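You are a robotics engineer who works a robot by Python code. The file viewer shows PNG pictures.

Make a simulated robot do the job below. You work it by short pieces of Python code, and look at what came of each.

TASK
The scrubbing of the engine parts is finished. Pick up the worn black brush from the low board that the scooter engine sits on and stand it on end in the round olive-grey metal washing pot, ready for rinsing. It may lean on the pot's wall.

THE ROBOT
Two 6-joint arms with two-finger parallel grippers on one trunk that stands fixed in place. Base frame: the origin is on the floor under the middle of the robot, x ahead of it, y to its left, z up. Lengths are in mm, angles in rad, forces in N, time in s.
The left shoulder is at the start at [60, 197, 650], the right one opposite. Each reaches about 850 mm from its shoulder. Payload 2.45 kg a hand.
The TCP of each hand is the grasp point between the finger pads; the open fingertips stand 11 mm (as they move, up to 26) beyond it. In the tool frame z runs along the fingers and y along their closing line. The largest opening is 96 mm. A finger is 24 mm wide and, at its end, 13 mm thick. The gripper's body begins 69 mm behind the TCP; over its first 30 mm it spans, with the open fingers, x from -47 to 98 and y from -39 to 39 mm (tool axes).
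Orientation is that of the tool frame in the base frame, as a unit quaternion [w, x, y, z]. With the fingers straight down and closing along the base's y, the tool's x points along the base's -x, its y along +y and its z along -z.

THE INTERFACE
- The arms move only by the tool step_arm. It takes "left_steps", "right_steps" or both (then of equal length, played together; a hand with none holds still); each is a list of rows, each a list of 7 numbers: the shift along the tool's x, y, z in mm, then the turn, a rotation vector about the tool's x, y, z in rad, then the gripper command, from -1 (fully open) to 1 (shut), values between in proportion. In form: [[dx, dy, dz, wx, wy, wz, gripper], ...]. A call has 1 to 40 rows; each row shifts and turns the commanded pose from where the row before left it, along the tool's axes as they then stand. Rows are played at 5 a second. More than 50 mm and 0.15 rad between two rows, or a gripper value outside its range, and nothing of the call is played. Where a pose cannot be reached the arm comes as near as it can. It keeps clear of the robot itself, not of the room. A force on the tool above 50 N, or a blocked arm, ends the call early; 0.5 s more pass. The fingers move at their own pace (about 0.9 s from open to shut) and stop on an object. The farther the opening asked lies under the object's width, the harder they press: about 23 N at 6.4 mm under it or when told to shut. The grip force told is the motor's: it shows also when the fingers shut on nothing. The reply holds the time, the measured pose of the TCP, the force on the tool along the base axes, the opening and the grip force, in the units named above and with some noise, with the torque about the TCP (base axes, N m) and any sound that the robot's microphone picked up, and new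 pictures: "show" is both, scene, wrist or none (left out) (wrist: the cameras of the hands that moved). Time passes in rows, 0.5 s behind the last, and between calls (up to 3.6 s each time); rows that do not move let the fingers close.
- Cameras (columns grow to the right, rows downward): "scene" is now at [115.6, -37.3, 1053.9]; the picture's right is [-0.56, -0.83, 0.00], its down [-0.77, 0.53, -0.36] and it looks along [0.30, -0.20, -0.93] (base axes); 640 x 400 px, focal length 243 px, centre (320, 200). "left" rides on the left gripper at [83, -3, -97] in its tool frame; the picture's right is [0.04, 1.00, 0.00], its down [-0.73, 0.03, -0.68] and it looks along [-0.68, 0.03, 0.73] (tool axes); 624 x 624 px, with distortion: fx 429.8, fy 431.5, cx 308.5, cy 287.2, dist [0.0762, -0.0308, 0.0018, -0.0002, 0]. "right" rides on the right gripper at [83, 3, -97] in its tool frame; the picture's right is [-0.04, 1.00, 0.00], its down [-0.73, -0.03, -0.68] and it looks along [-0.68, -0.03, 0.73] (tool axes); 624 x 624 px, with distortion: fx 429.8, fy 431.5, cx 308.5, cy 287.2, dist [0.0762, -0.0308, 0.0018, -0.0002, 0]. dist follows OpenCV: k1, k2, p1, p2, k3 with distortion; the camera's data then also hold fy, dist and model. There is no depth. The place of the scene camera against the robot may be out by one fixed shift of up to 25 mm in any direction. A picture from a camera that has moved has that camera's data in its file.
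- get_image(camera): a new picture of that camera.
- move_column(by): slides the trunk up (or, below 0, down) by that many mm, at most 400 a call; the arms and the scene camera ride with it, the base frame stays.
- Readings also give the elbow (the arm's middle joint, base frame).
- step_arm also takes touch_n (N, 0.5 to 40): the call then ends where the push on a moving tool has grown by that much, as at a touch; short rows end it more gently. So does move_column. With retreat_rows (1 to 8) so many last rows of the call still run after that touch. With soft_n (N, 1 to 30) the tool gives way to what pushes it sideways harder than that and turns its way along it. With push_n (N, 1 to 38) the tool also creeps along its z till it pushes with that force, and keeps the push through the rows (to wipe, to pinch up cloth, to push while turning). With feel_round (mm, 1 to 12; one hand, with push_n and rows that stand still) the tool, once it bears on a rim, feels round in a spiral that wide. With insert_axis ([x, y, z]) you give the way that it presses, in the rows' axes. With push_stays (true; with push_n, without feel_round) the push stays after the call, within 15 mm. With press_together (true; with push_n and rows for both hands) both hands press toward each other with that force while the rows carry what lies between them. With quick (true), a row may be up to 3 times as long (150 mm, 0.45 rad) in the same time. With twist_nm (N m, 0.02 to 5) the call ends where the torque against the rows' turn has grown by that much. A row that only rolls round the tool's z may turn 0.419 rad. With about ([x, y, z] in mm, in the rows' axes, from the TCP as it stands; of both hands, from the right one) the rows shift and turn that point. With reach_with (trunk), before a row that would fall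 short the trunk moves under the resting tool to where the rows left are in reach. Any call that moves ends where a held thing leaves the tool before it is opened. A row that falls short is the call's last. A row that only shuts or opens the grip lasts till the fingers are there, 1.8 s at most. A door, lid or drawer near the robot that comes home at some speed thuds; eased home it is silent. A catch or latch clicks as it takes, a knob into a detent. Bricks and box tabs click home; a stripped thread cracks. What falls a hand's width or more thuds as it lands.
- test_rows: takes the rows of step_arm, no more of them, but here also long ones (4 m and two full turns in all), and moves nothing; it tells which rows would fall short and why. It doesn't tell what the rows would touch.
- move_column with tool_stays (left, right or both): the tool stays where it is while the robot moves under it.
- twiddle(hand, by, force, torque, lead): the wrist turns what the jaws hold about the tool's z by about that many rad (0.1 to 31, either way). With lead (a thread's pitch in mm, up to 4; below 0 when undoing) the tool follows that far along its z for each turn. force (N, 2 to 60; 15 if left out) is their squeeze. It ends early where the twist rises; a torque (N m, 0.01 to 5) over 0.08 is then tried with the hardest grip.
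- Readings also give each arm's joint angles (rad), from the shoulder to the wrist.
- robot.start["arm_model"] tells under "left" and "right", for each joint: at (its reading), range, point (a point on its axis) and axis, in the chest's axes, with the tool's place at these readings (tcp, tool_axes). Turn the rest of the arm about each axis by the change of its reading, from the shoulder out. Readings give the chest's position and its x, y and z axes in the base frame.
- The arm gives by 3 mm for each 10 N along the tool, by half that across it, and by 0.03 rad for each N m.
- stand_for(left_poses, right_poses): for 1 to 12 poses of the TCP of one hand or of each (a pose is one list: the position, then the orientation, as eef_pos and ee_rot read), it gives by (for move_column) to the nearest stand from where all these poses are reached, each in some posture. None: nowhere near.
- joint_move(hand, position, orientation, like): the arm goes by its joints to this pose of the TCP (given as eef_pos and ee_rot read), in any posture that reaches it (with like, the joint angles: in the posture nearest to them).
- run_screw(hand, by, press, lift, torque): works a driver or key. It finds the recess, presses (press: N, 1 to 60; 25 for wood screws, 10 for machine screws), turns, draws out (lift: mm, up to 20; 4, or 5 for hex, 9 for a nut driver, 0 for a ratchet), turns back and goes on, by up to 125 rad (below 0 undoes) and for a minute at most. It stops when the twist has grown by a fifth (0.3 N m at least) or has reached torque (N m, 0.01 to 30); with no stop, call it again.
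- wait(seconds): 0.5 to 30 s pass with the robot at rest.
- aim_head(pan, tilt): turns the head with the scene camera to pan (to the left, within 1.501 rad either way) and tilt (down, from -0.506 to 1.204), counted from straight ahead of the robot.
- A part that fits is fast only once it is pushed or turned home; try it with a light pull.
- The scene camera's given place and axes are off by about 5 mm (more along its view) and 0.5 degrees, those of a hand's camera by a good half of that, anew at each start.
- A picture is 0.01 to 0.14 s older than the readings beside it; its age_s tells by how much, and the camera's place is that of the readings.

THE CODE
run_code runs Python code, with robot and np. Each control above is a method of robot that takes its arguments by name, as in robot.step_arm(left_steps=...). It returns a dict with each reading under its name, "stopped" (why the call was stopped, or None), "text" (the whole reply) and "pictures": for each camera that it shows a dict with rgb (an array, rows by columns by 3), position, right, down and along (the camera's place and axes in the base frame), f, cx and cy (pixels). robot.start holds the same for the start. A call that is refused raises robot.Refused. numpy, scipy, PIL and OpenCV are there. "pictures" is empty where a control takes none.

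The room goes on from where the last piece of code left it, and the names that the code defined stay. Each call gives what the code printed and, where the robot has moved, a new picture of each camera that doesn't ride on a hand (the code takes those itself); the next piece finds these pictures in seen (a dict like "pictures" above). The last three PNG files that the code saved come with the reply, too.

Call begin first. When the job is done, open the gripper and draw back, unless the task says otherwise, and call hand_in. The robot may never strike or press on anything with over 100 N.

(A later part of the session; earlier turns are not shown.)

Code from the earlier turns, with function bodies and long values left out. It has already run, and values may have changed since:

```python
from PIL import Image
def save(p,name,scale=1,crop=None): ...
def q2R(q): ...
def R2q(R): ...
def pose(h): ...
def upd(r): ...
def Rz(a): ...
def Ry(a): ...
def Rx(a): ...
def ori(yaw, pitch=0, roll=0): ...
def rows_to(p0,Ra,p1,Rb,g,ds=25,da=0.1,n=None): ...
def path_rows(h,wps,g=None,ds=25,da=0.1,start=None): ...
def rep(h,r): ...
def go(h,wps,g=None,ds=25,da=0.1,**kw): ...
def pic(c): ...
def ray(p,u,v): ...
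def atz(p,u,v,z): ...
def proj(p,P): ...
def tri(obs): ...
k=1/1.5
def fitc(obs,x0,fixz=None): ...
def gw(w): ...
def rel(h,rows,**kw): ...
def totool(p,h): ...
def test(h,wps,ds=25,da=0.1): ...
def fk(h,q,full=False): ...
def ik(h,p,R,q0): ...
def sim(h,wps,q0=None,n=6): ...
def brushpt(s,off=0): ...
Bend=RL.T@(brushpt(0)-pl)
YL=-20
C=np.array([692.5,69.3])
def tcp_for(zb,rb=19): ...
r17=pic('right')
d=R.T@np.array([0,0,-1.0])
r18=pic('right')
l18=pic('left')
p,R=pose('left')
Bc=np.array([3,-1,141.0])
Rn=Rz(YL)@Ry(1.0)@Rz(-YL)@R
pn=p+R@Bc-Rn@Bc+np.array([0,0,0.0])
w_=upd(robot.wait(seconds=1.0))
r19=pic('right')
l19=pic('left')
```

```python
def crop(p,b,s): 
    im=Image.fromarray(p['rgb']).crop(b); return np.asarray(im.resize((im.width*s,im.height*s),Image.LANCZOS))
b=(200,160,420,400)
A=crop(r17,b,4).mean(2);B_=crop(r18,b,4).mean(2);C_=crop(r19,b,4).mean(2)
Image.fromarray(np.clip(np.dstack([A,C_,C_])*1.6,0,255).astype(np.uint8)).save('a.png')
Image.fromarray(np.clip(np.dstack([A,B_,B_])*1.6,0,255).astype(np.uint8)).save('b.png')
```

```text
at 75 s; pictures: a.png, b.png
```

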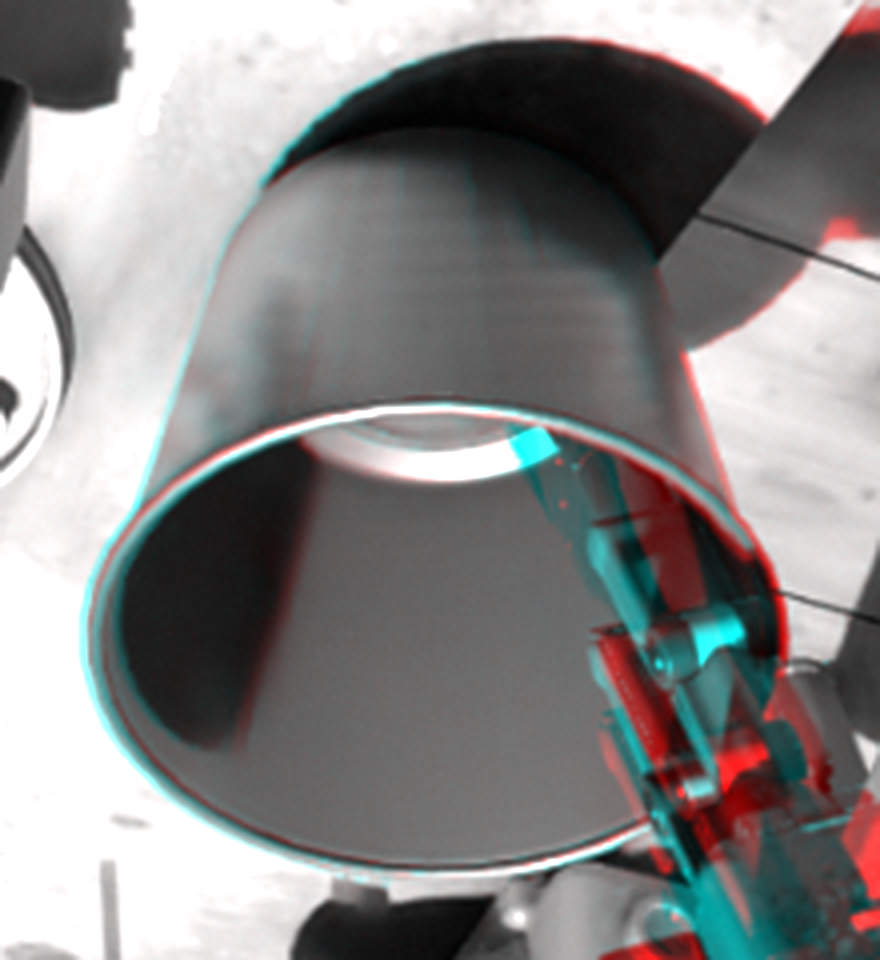

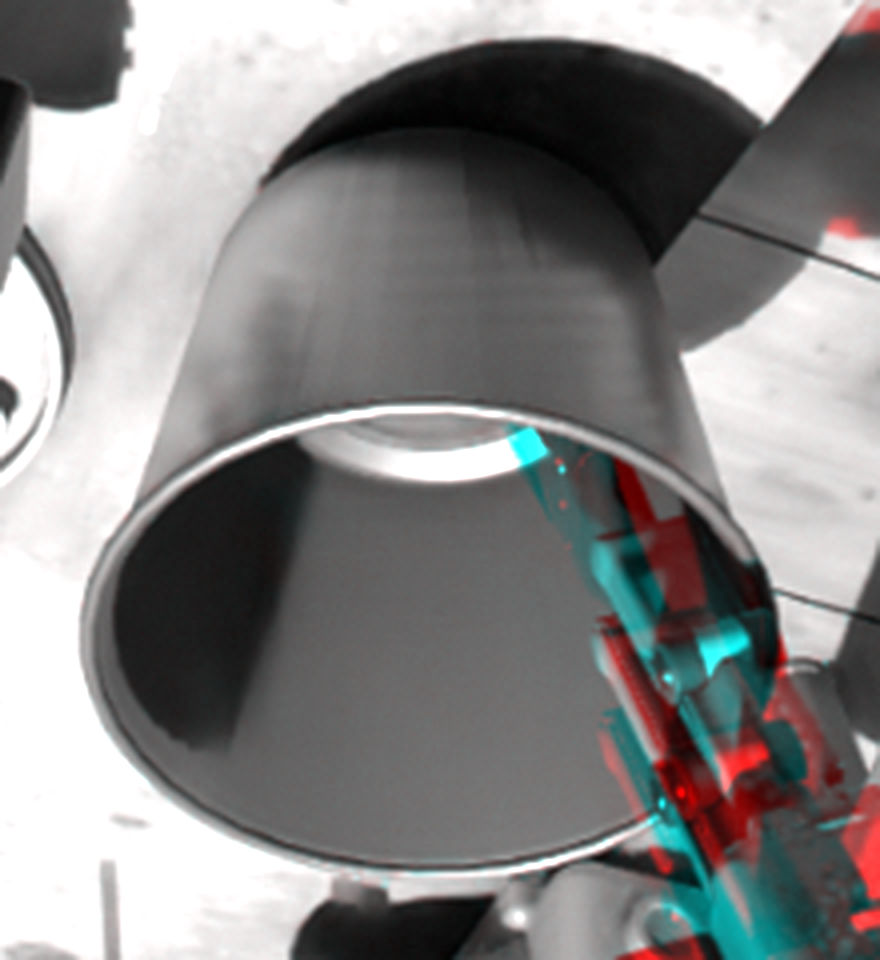

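```python
rel('left',[[-1,0,-0.5,0,0,0]]*5+[[0,0,0,0,0,0]]*3)
r20=pic('right'); l20=pic('left')
C_=crop(r20,b,4).mean(2)
Image.fromarray(np.clip(np.dstack([A,C_,C_])*1.6,0,255).astype(np.uint8)).save('a.png')
save(l20,'l.png',1.5)
```

```text
left pos [642.6  87.7 235.9] rot [0.128, 0.175, 0.976, -0.023] F [0.0, -0.4, -0.9] T [0.01, -0.05, -0.03] open 25.6 gf 0.0 stopped None
   joints [-0.03, 1.473, 0.0, 1.058, -0.628, 0.443, 0.183] elbow [399.1, 187.9, 651.3] chest [0.4, -0.2, 648.4] t 76.4
   | left joints allow a turn about the tool's z of: [3.142, -2.793]
at 76 s; pictures: scene, a.png, l.png
```

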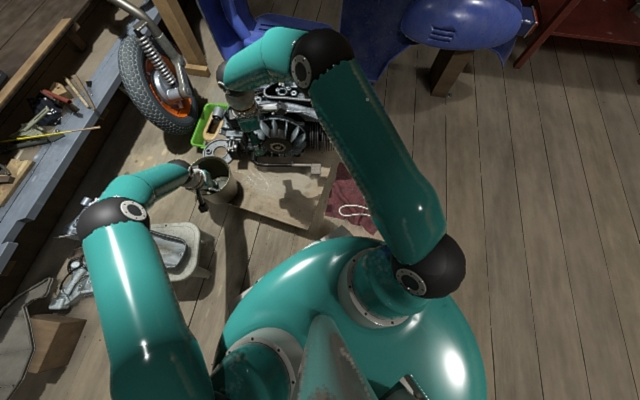

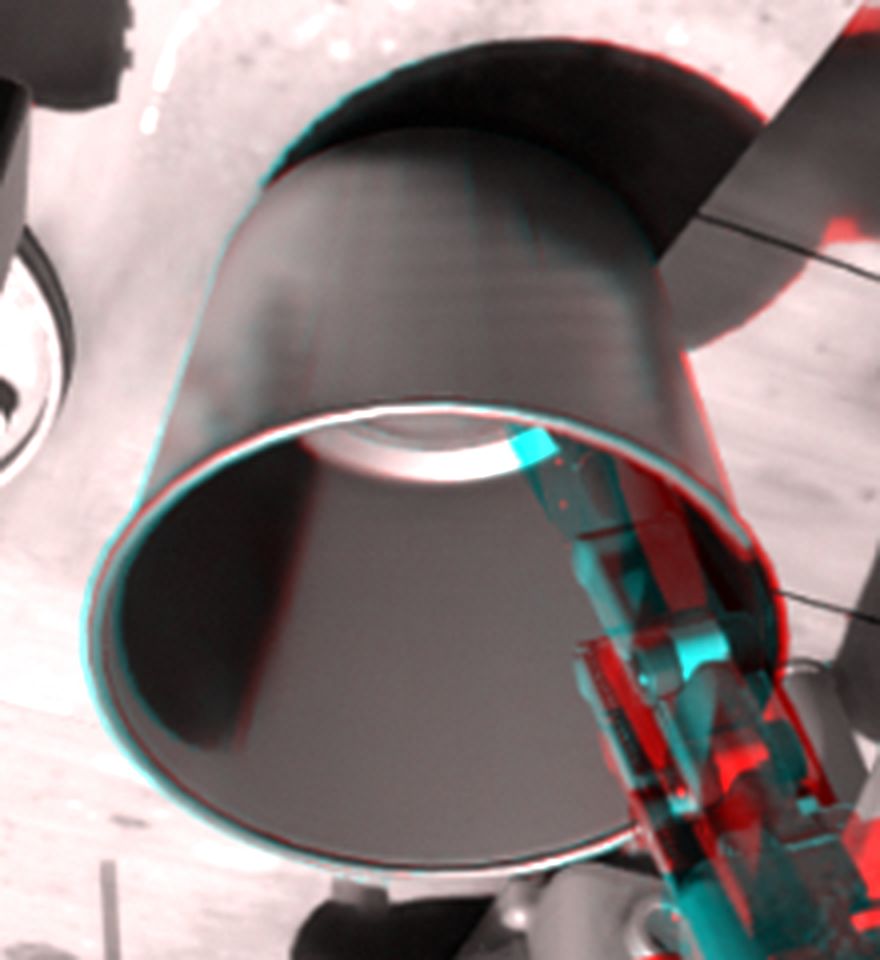

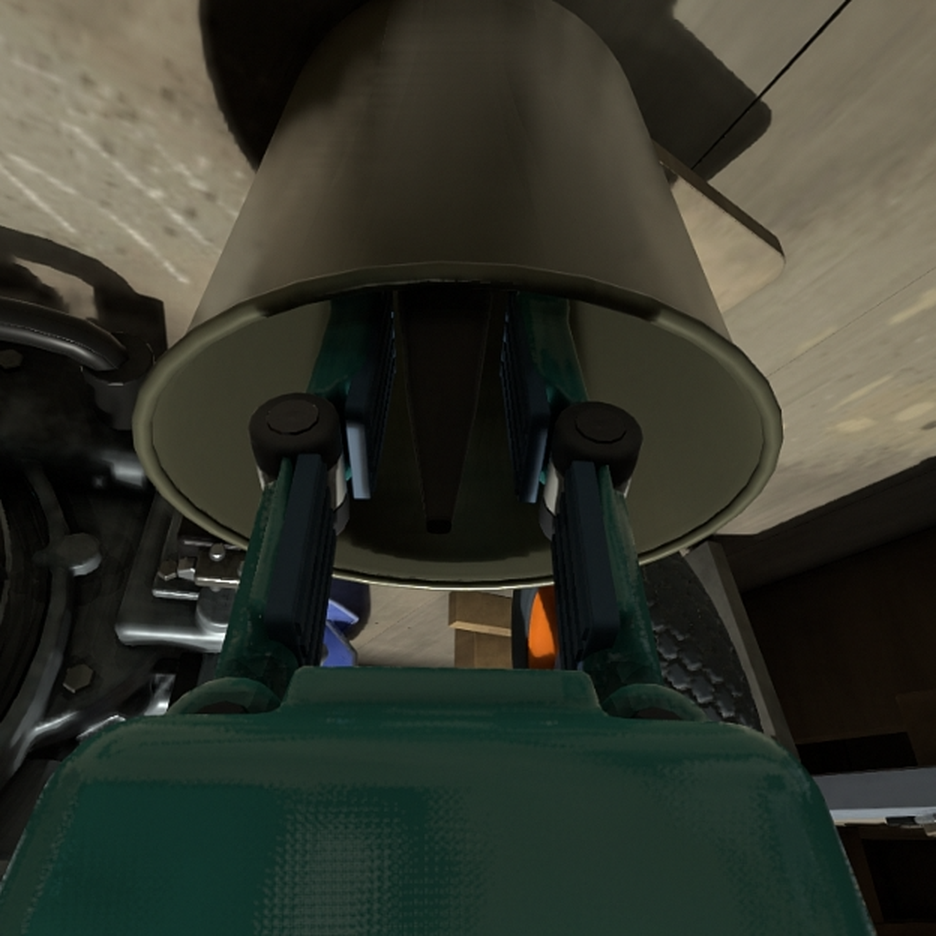

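```python
rel('left',[[-0.3,0,-4,0,0,0]]*8,touch_n=3)
rel('left',[[0,0,-4,0,0,0,gw(w)] for w in (30,34,38,42,46)]+[[0,0,-10,0,0,0,gw(50)]]*6)
r21=pic('right'); l21=pic('left')
C_=crop(r21,b,4).mean(2)
Image.fromarray(np.clip(np.dstack([A,C_,C_])*1.6,0,255).astype(np.uint8)).save('a.png')
save(l21,'l.png',1.5); save(r21,'r.png',3,(180,160,460,480))
```

```text
left pos [638.   88.9 268.9] rot [0.128, 0.175, 0.976, -0.023] F [-0.3, 0.1, -0.5] T [0.02, 0.02, 0.0] open 25.6 gf 0.0 stopped None
   joints [-0.049, 1.374, 0.0, 1.173, -0.653, 0.436, 0.227] elbow [394.7, 193.8, 685.5] chest [0.4, -0.2, 648.4] t 78.4
   | left joints allow a turn about the tool's z of: [3.142, -2.793]
left pos [617.8  95.6 346.3] rot [0.127, 0.174, 0.976, -0.024] F [0.0, 0.3, 0.6] T [0.01, 0.01, 0.01] open 49.6 gf 0.0 stopped None
   joints [-0.091, 1.138, 0.0, 1.414, -0.663, 0.447, 0.278] elbow [379.8, 208.9, 759.7] chest [0.4, -0.2, 648.4] t 81.0
   | left joints allow a turn about the tool's z of: [3.316, -2.618]
at 81 s; pictures: scene, a.png, l.png, r.png
```

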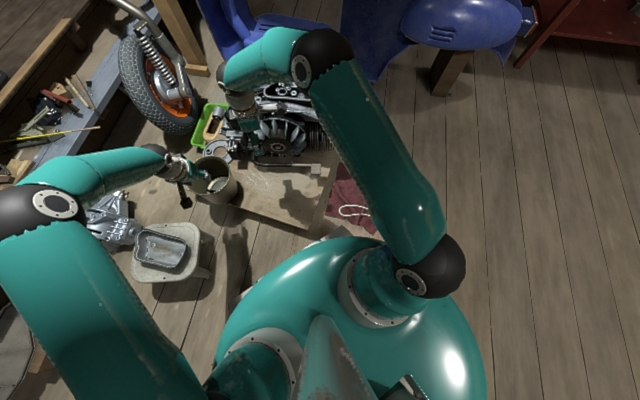

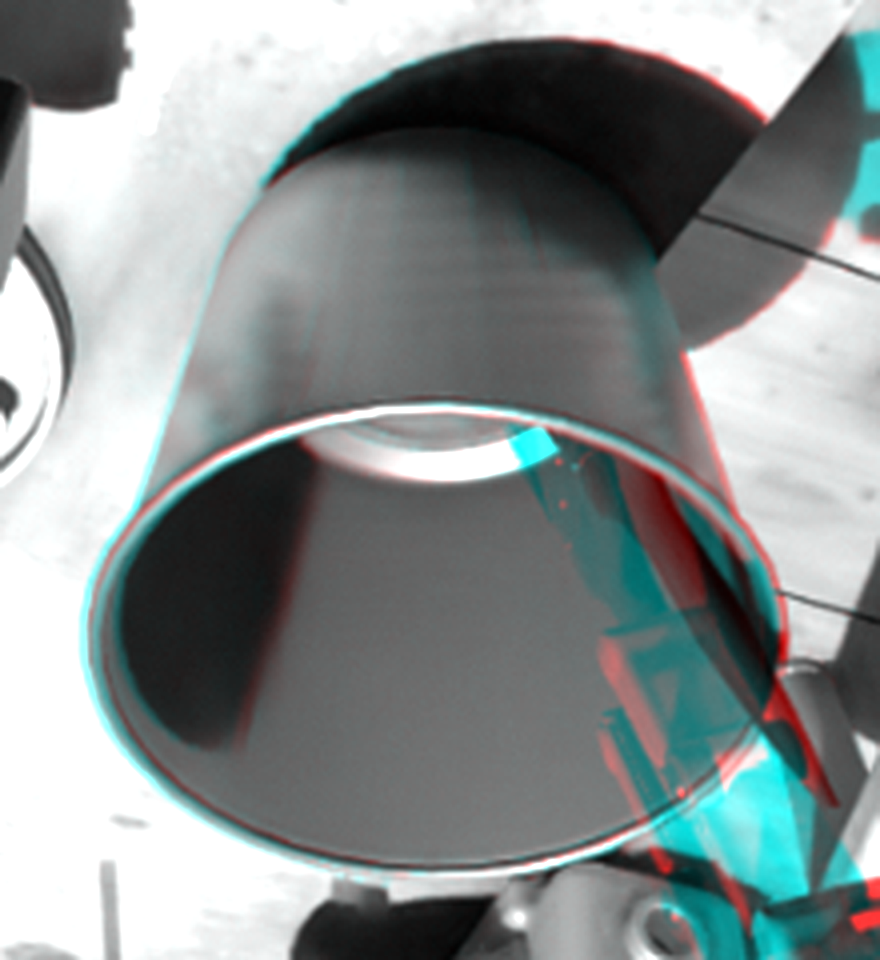

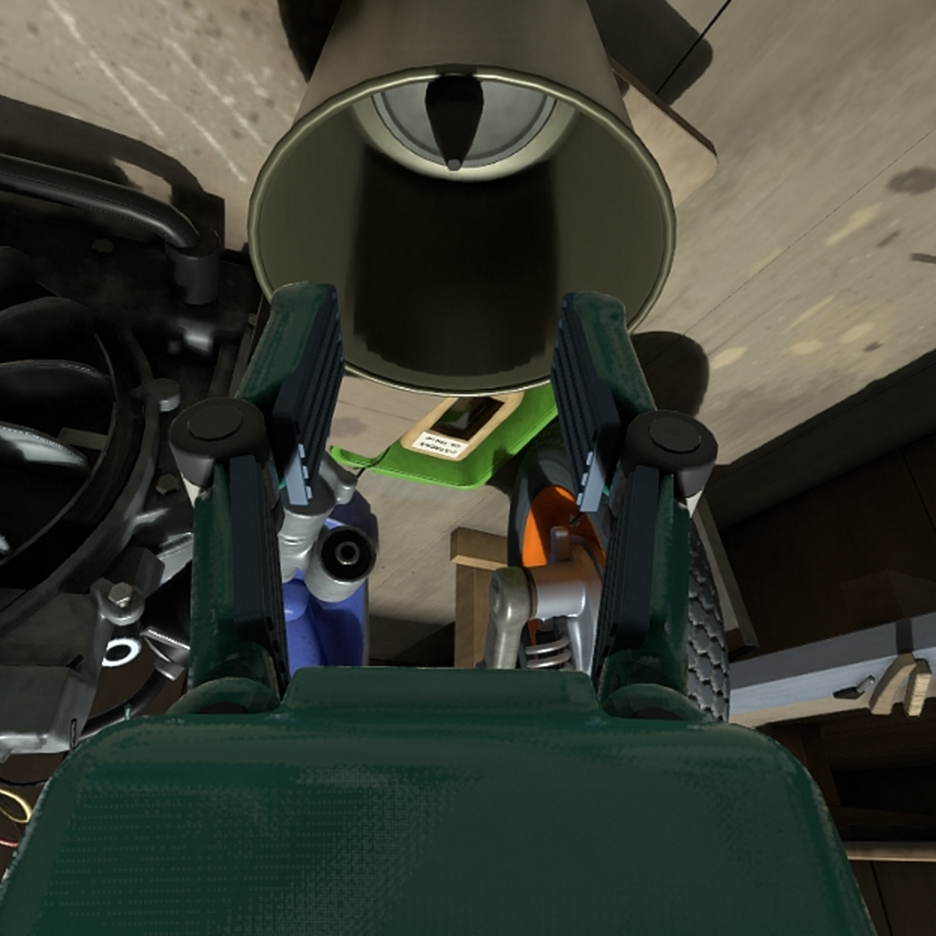

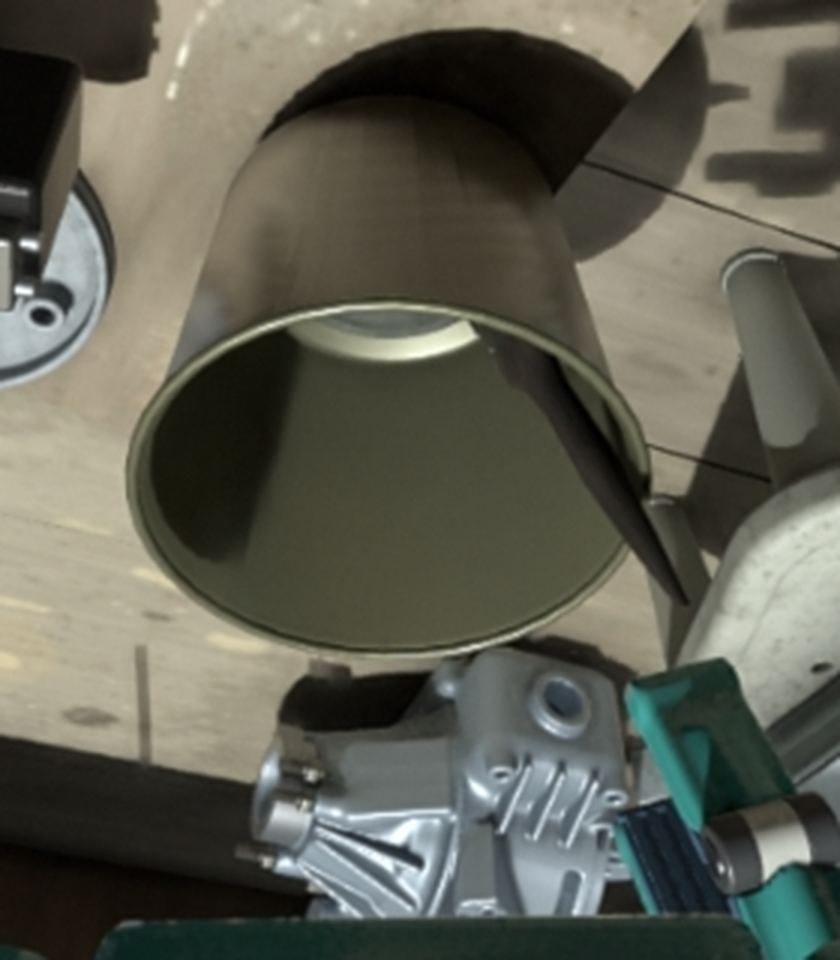

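```python
go('left',[([620,100,420],ori(-20,8)),([680,90,430],ori(-20,2))],g=-1)
l22=pic('left'); r22=pic('right')
w_=upd(robot.wait(seconds=15)); print(w_['text'][-120:])
l23=pic('left'); r23=pic('right')
A2=crop(r21,b,4).mean(2);C_=crop(r23,b,4).mean(2)
Image.fromarray(np.clip(np.dstack([A2,C_,C_])*1.6,0,255).astype(np.uint8)).save('a.png')
save(l23,'l.png',1.5)
T,e_=tri([(l21,454*k,164*k),(r21,180+686/3,160+603/3)]); print('tip',T,e_)
bot=np.array([672,75,98]); d=T-bot; print('lean',np.degrees(np.arccos(d[2]/np.linalg.norm(d))),np.linalg.norm(d))
```

```text
left pos [679.2  89.7 429.7] rot [0.019, 0.172, 0.985, -0.003] F [0.4, 0.9, 0.4] T [-0.02, 0.02, -0.01] open 96.1 gf 0.1 stopped None
   joints [-0.162, 1.414, 0.0, 0.459, -0.351, 1.304, -0.093] elbow [392.2, 152.8, 687.5] chest [0.4, -0.2, 648.4] t 82.8
   | left joints allow a turn about the tool's z of: [2.793, -2.967]
0.4, -0.2, 648.4]
chest axes: [[1.0, 0.0, -0.0009], [0.0, 1.0, 0.0], [0.0009, 0.0, 1.0]]
head pan, tilt: [-0.599, 1.201]
tip [609.966  94.578 281.754] [1.2, 1.2]
lean 19.4941616136016 194.9285610836449
at 98 s; pictures: scene, a.png, l.png
```

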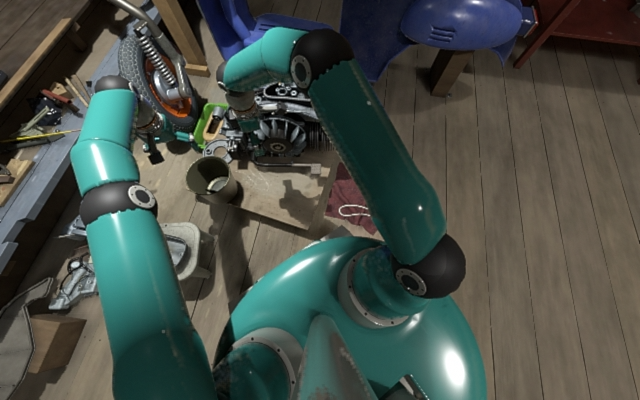

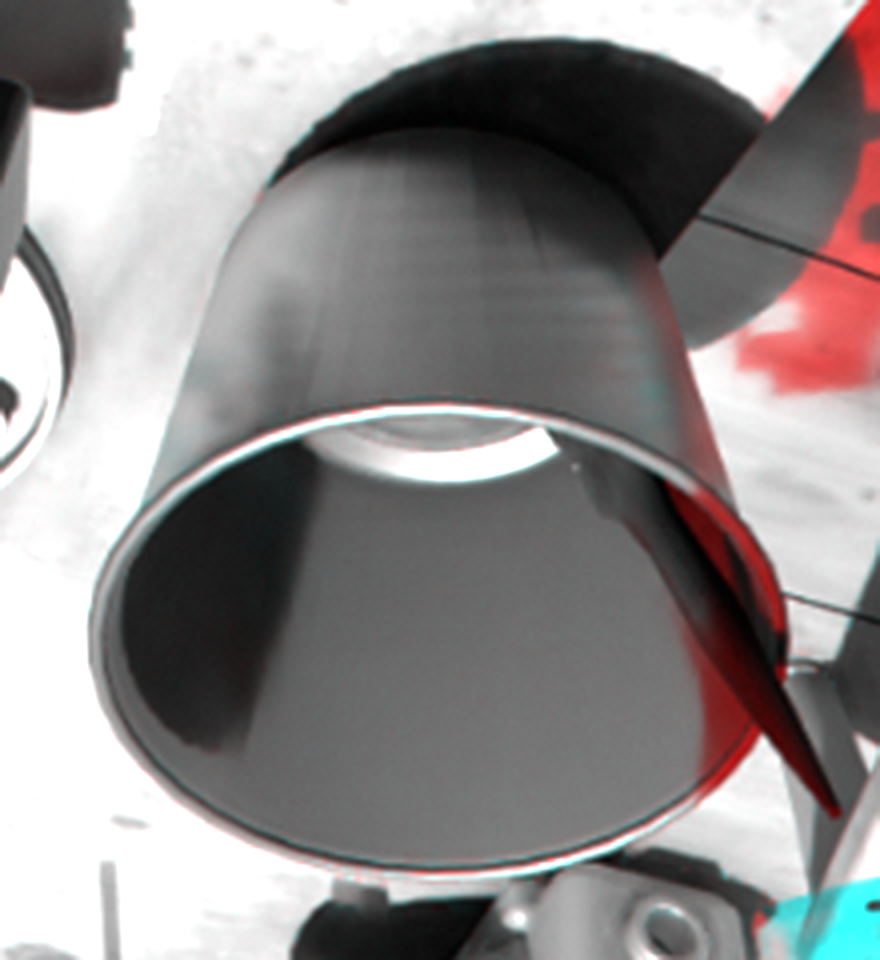

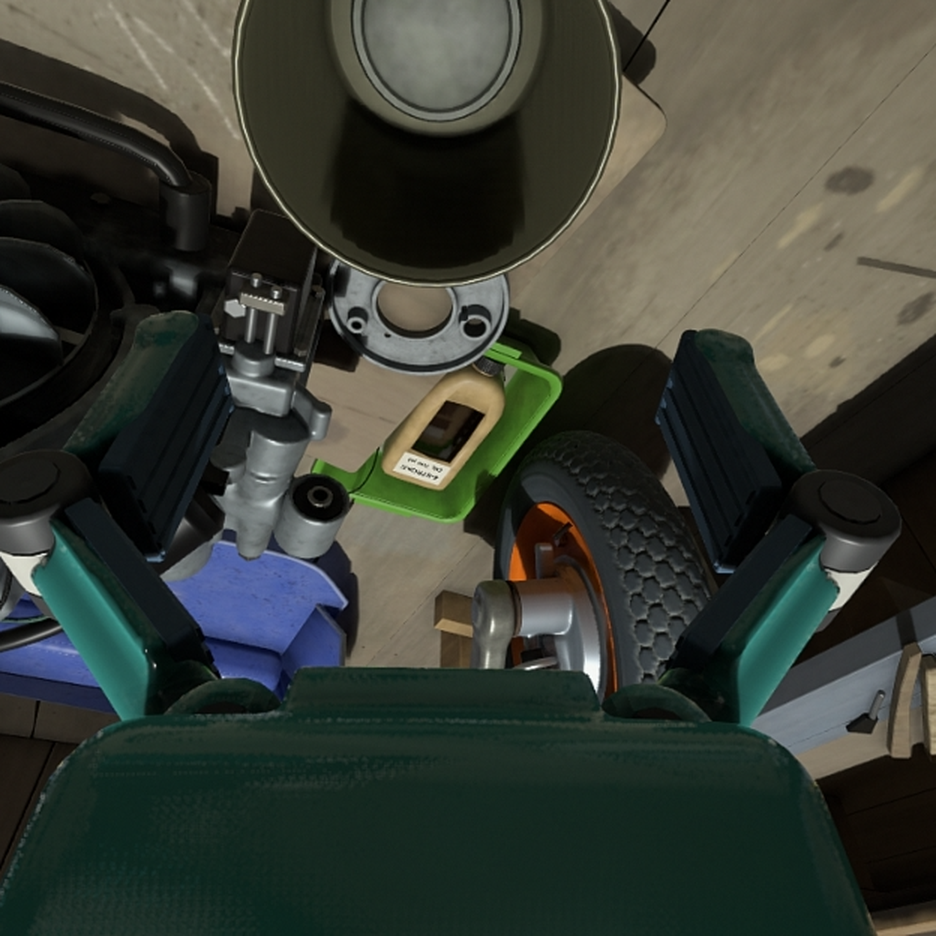

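```python
go('left',[([600,130,450],ori(-20,-8))])
l24=pic('left'); save(l24,'l.png',1.5)
go('left',[([460,220,460],ori(-10,0))])
go('right',[([470,-200,450],ori(40,0))])
r25=pic('right'); save(r25,'r.png',1.5)
s25=pic('scene'); save(s25,'s.png',4,(150,80,400,280))
```

```text
left pos [599.6 130.1 449.7] rot [-0.067, 0.172, 0.983, 0.013] F [1.0, 0.3, 1.3] T [0.02, 0.03, 0.01] open 96.1 gf 0.1 stopped None
   joints [-0.141, 1.103, 0.0, 1.045, -0.4, 1.213, 0.0] elbow [369.5, 197.2, 778.4] chest [0.4, -0.2, 648.4] t 99.1
   | left joints allow a turn about the tool's z of: [2.967, -2.967]
left pos [462.5 218.9 463.2] rot [-0.003, 0.091, 0.996, -0.002] F [-0.1, 0.4, 0.7] T [-0.01, 0.0, -0.03] open 96.1 gf 0.1 stopped None
   joints [0.023, 0.59, 0.0, 1.962, -0.579, 0.672, 0.271] elbow [275.0, 289.1, 891.1] chest [0.3, -0.2, 648.4] t 101.0
   | left joints allow a turn about the tool's z of: [3.142, -2.618]
right pos [ 471.  -198.9  451.7] rot [0.0, -0.341, 0.94, 0.0] F [0.5, -1.1, 0.3] T [-0.02, 0.05, -0.02] open 96.2 gf 0.0 stopped None
   joints [-0.019, 0.642, 0.0, 1.937, -0.597, 0.656, -0.183] elbow [288.8, -276.6, 884.7] chest [0.3, -0.2, 648.4] t 102.7
   | right joints allow a turn about the tool's z of: [3.142, -2.793]
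at 103 s; pictures: scene, l.png, r.png, s.png
```

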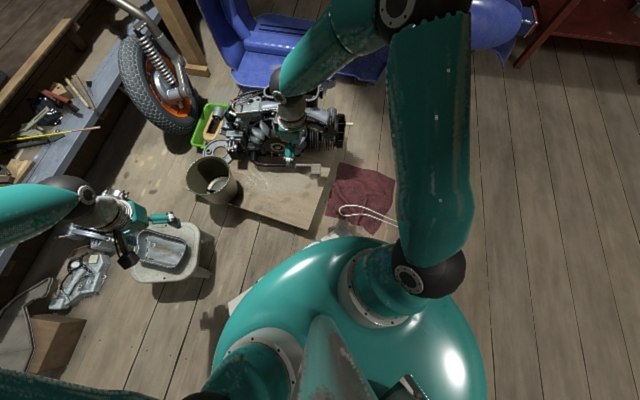

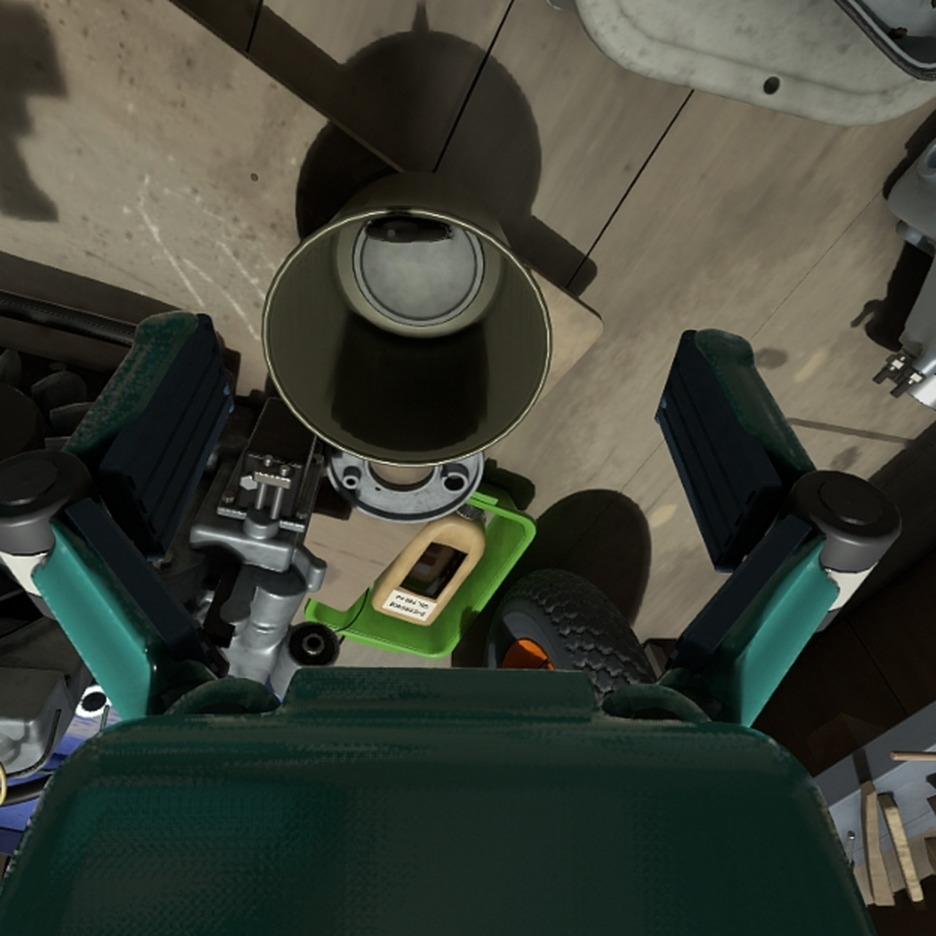

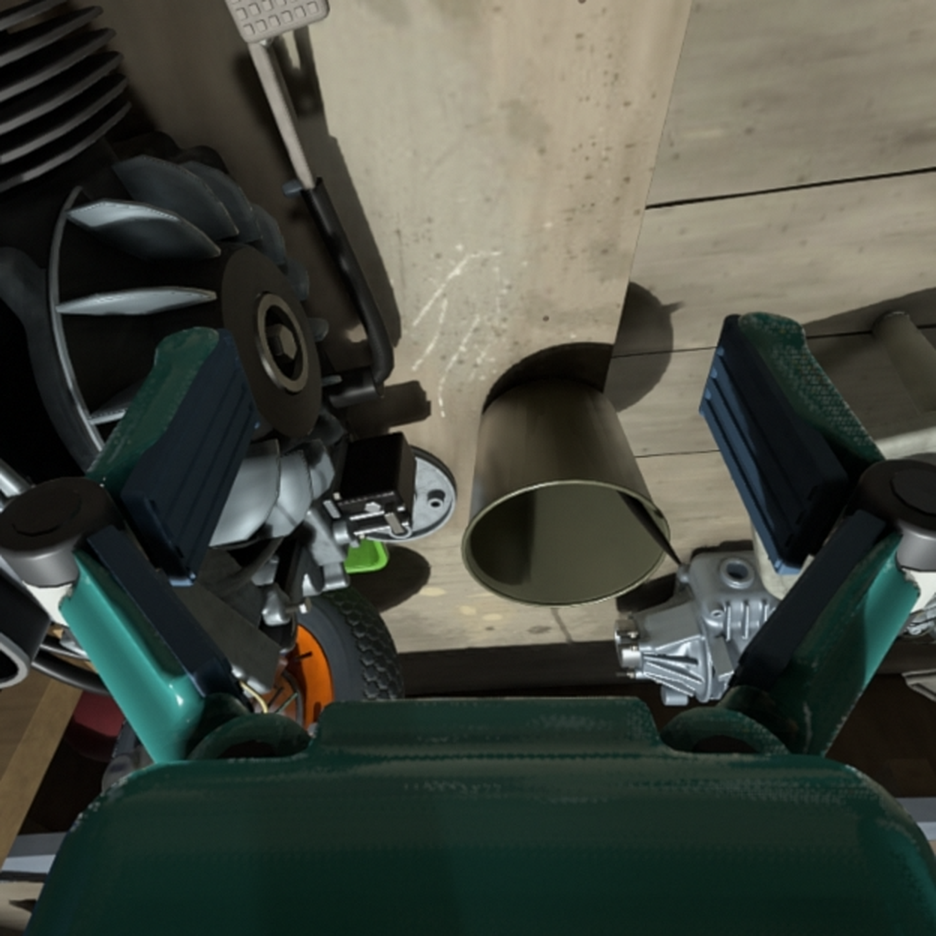

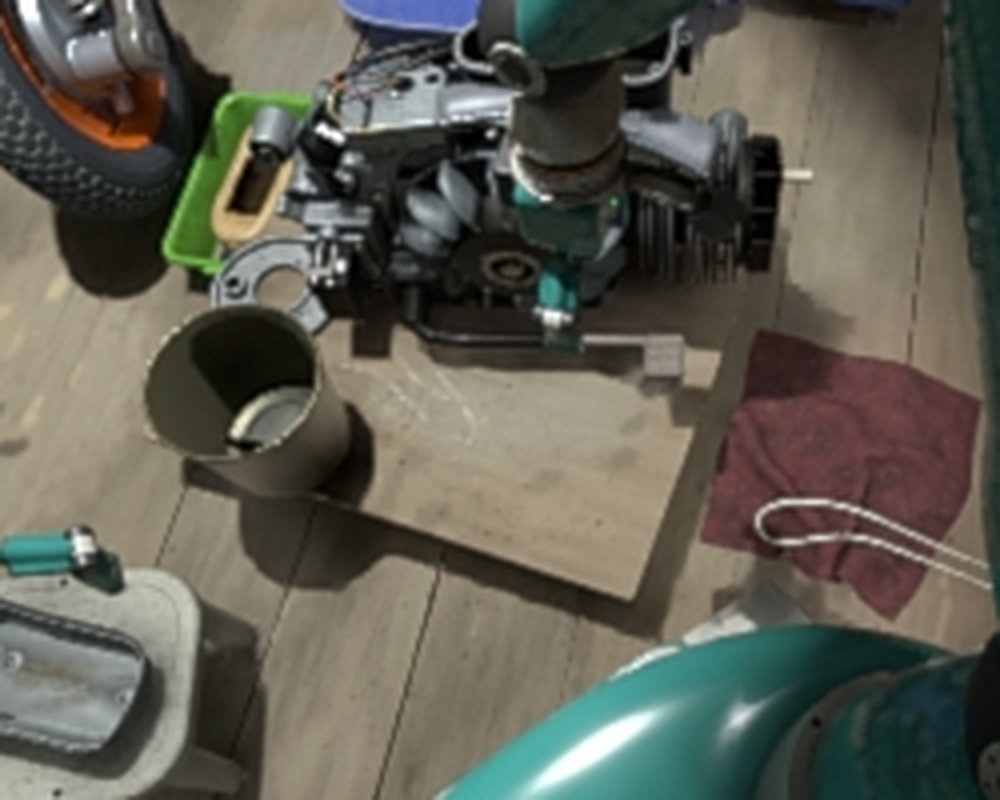

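Request:
hand_in()

```text
Handed in.
```

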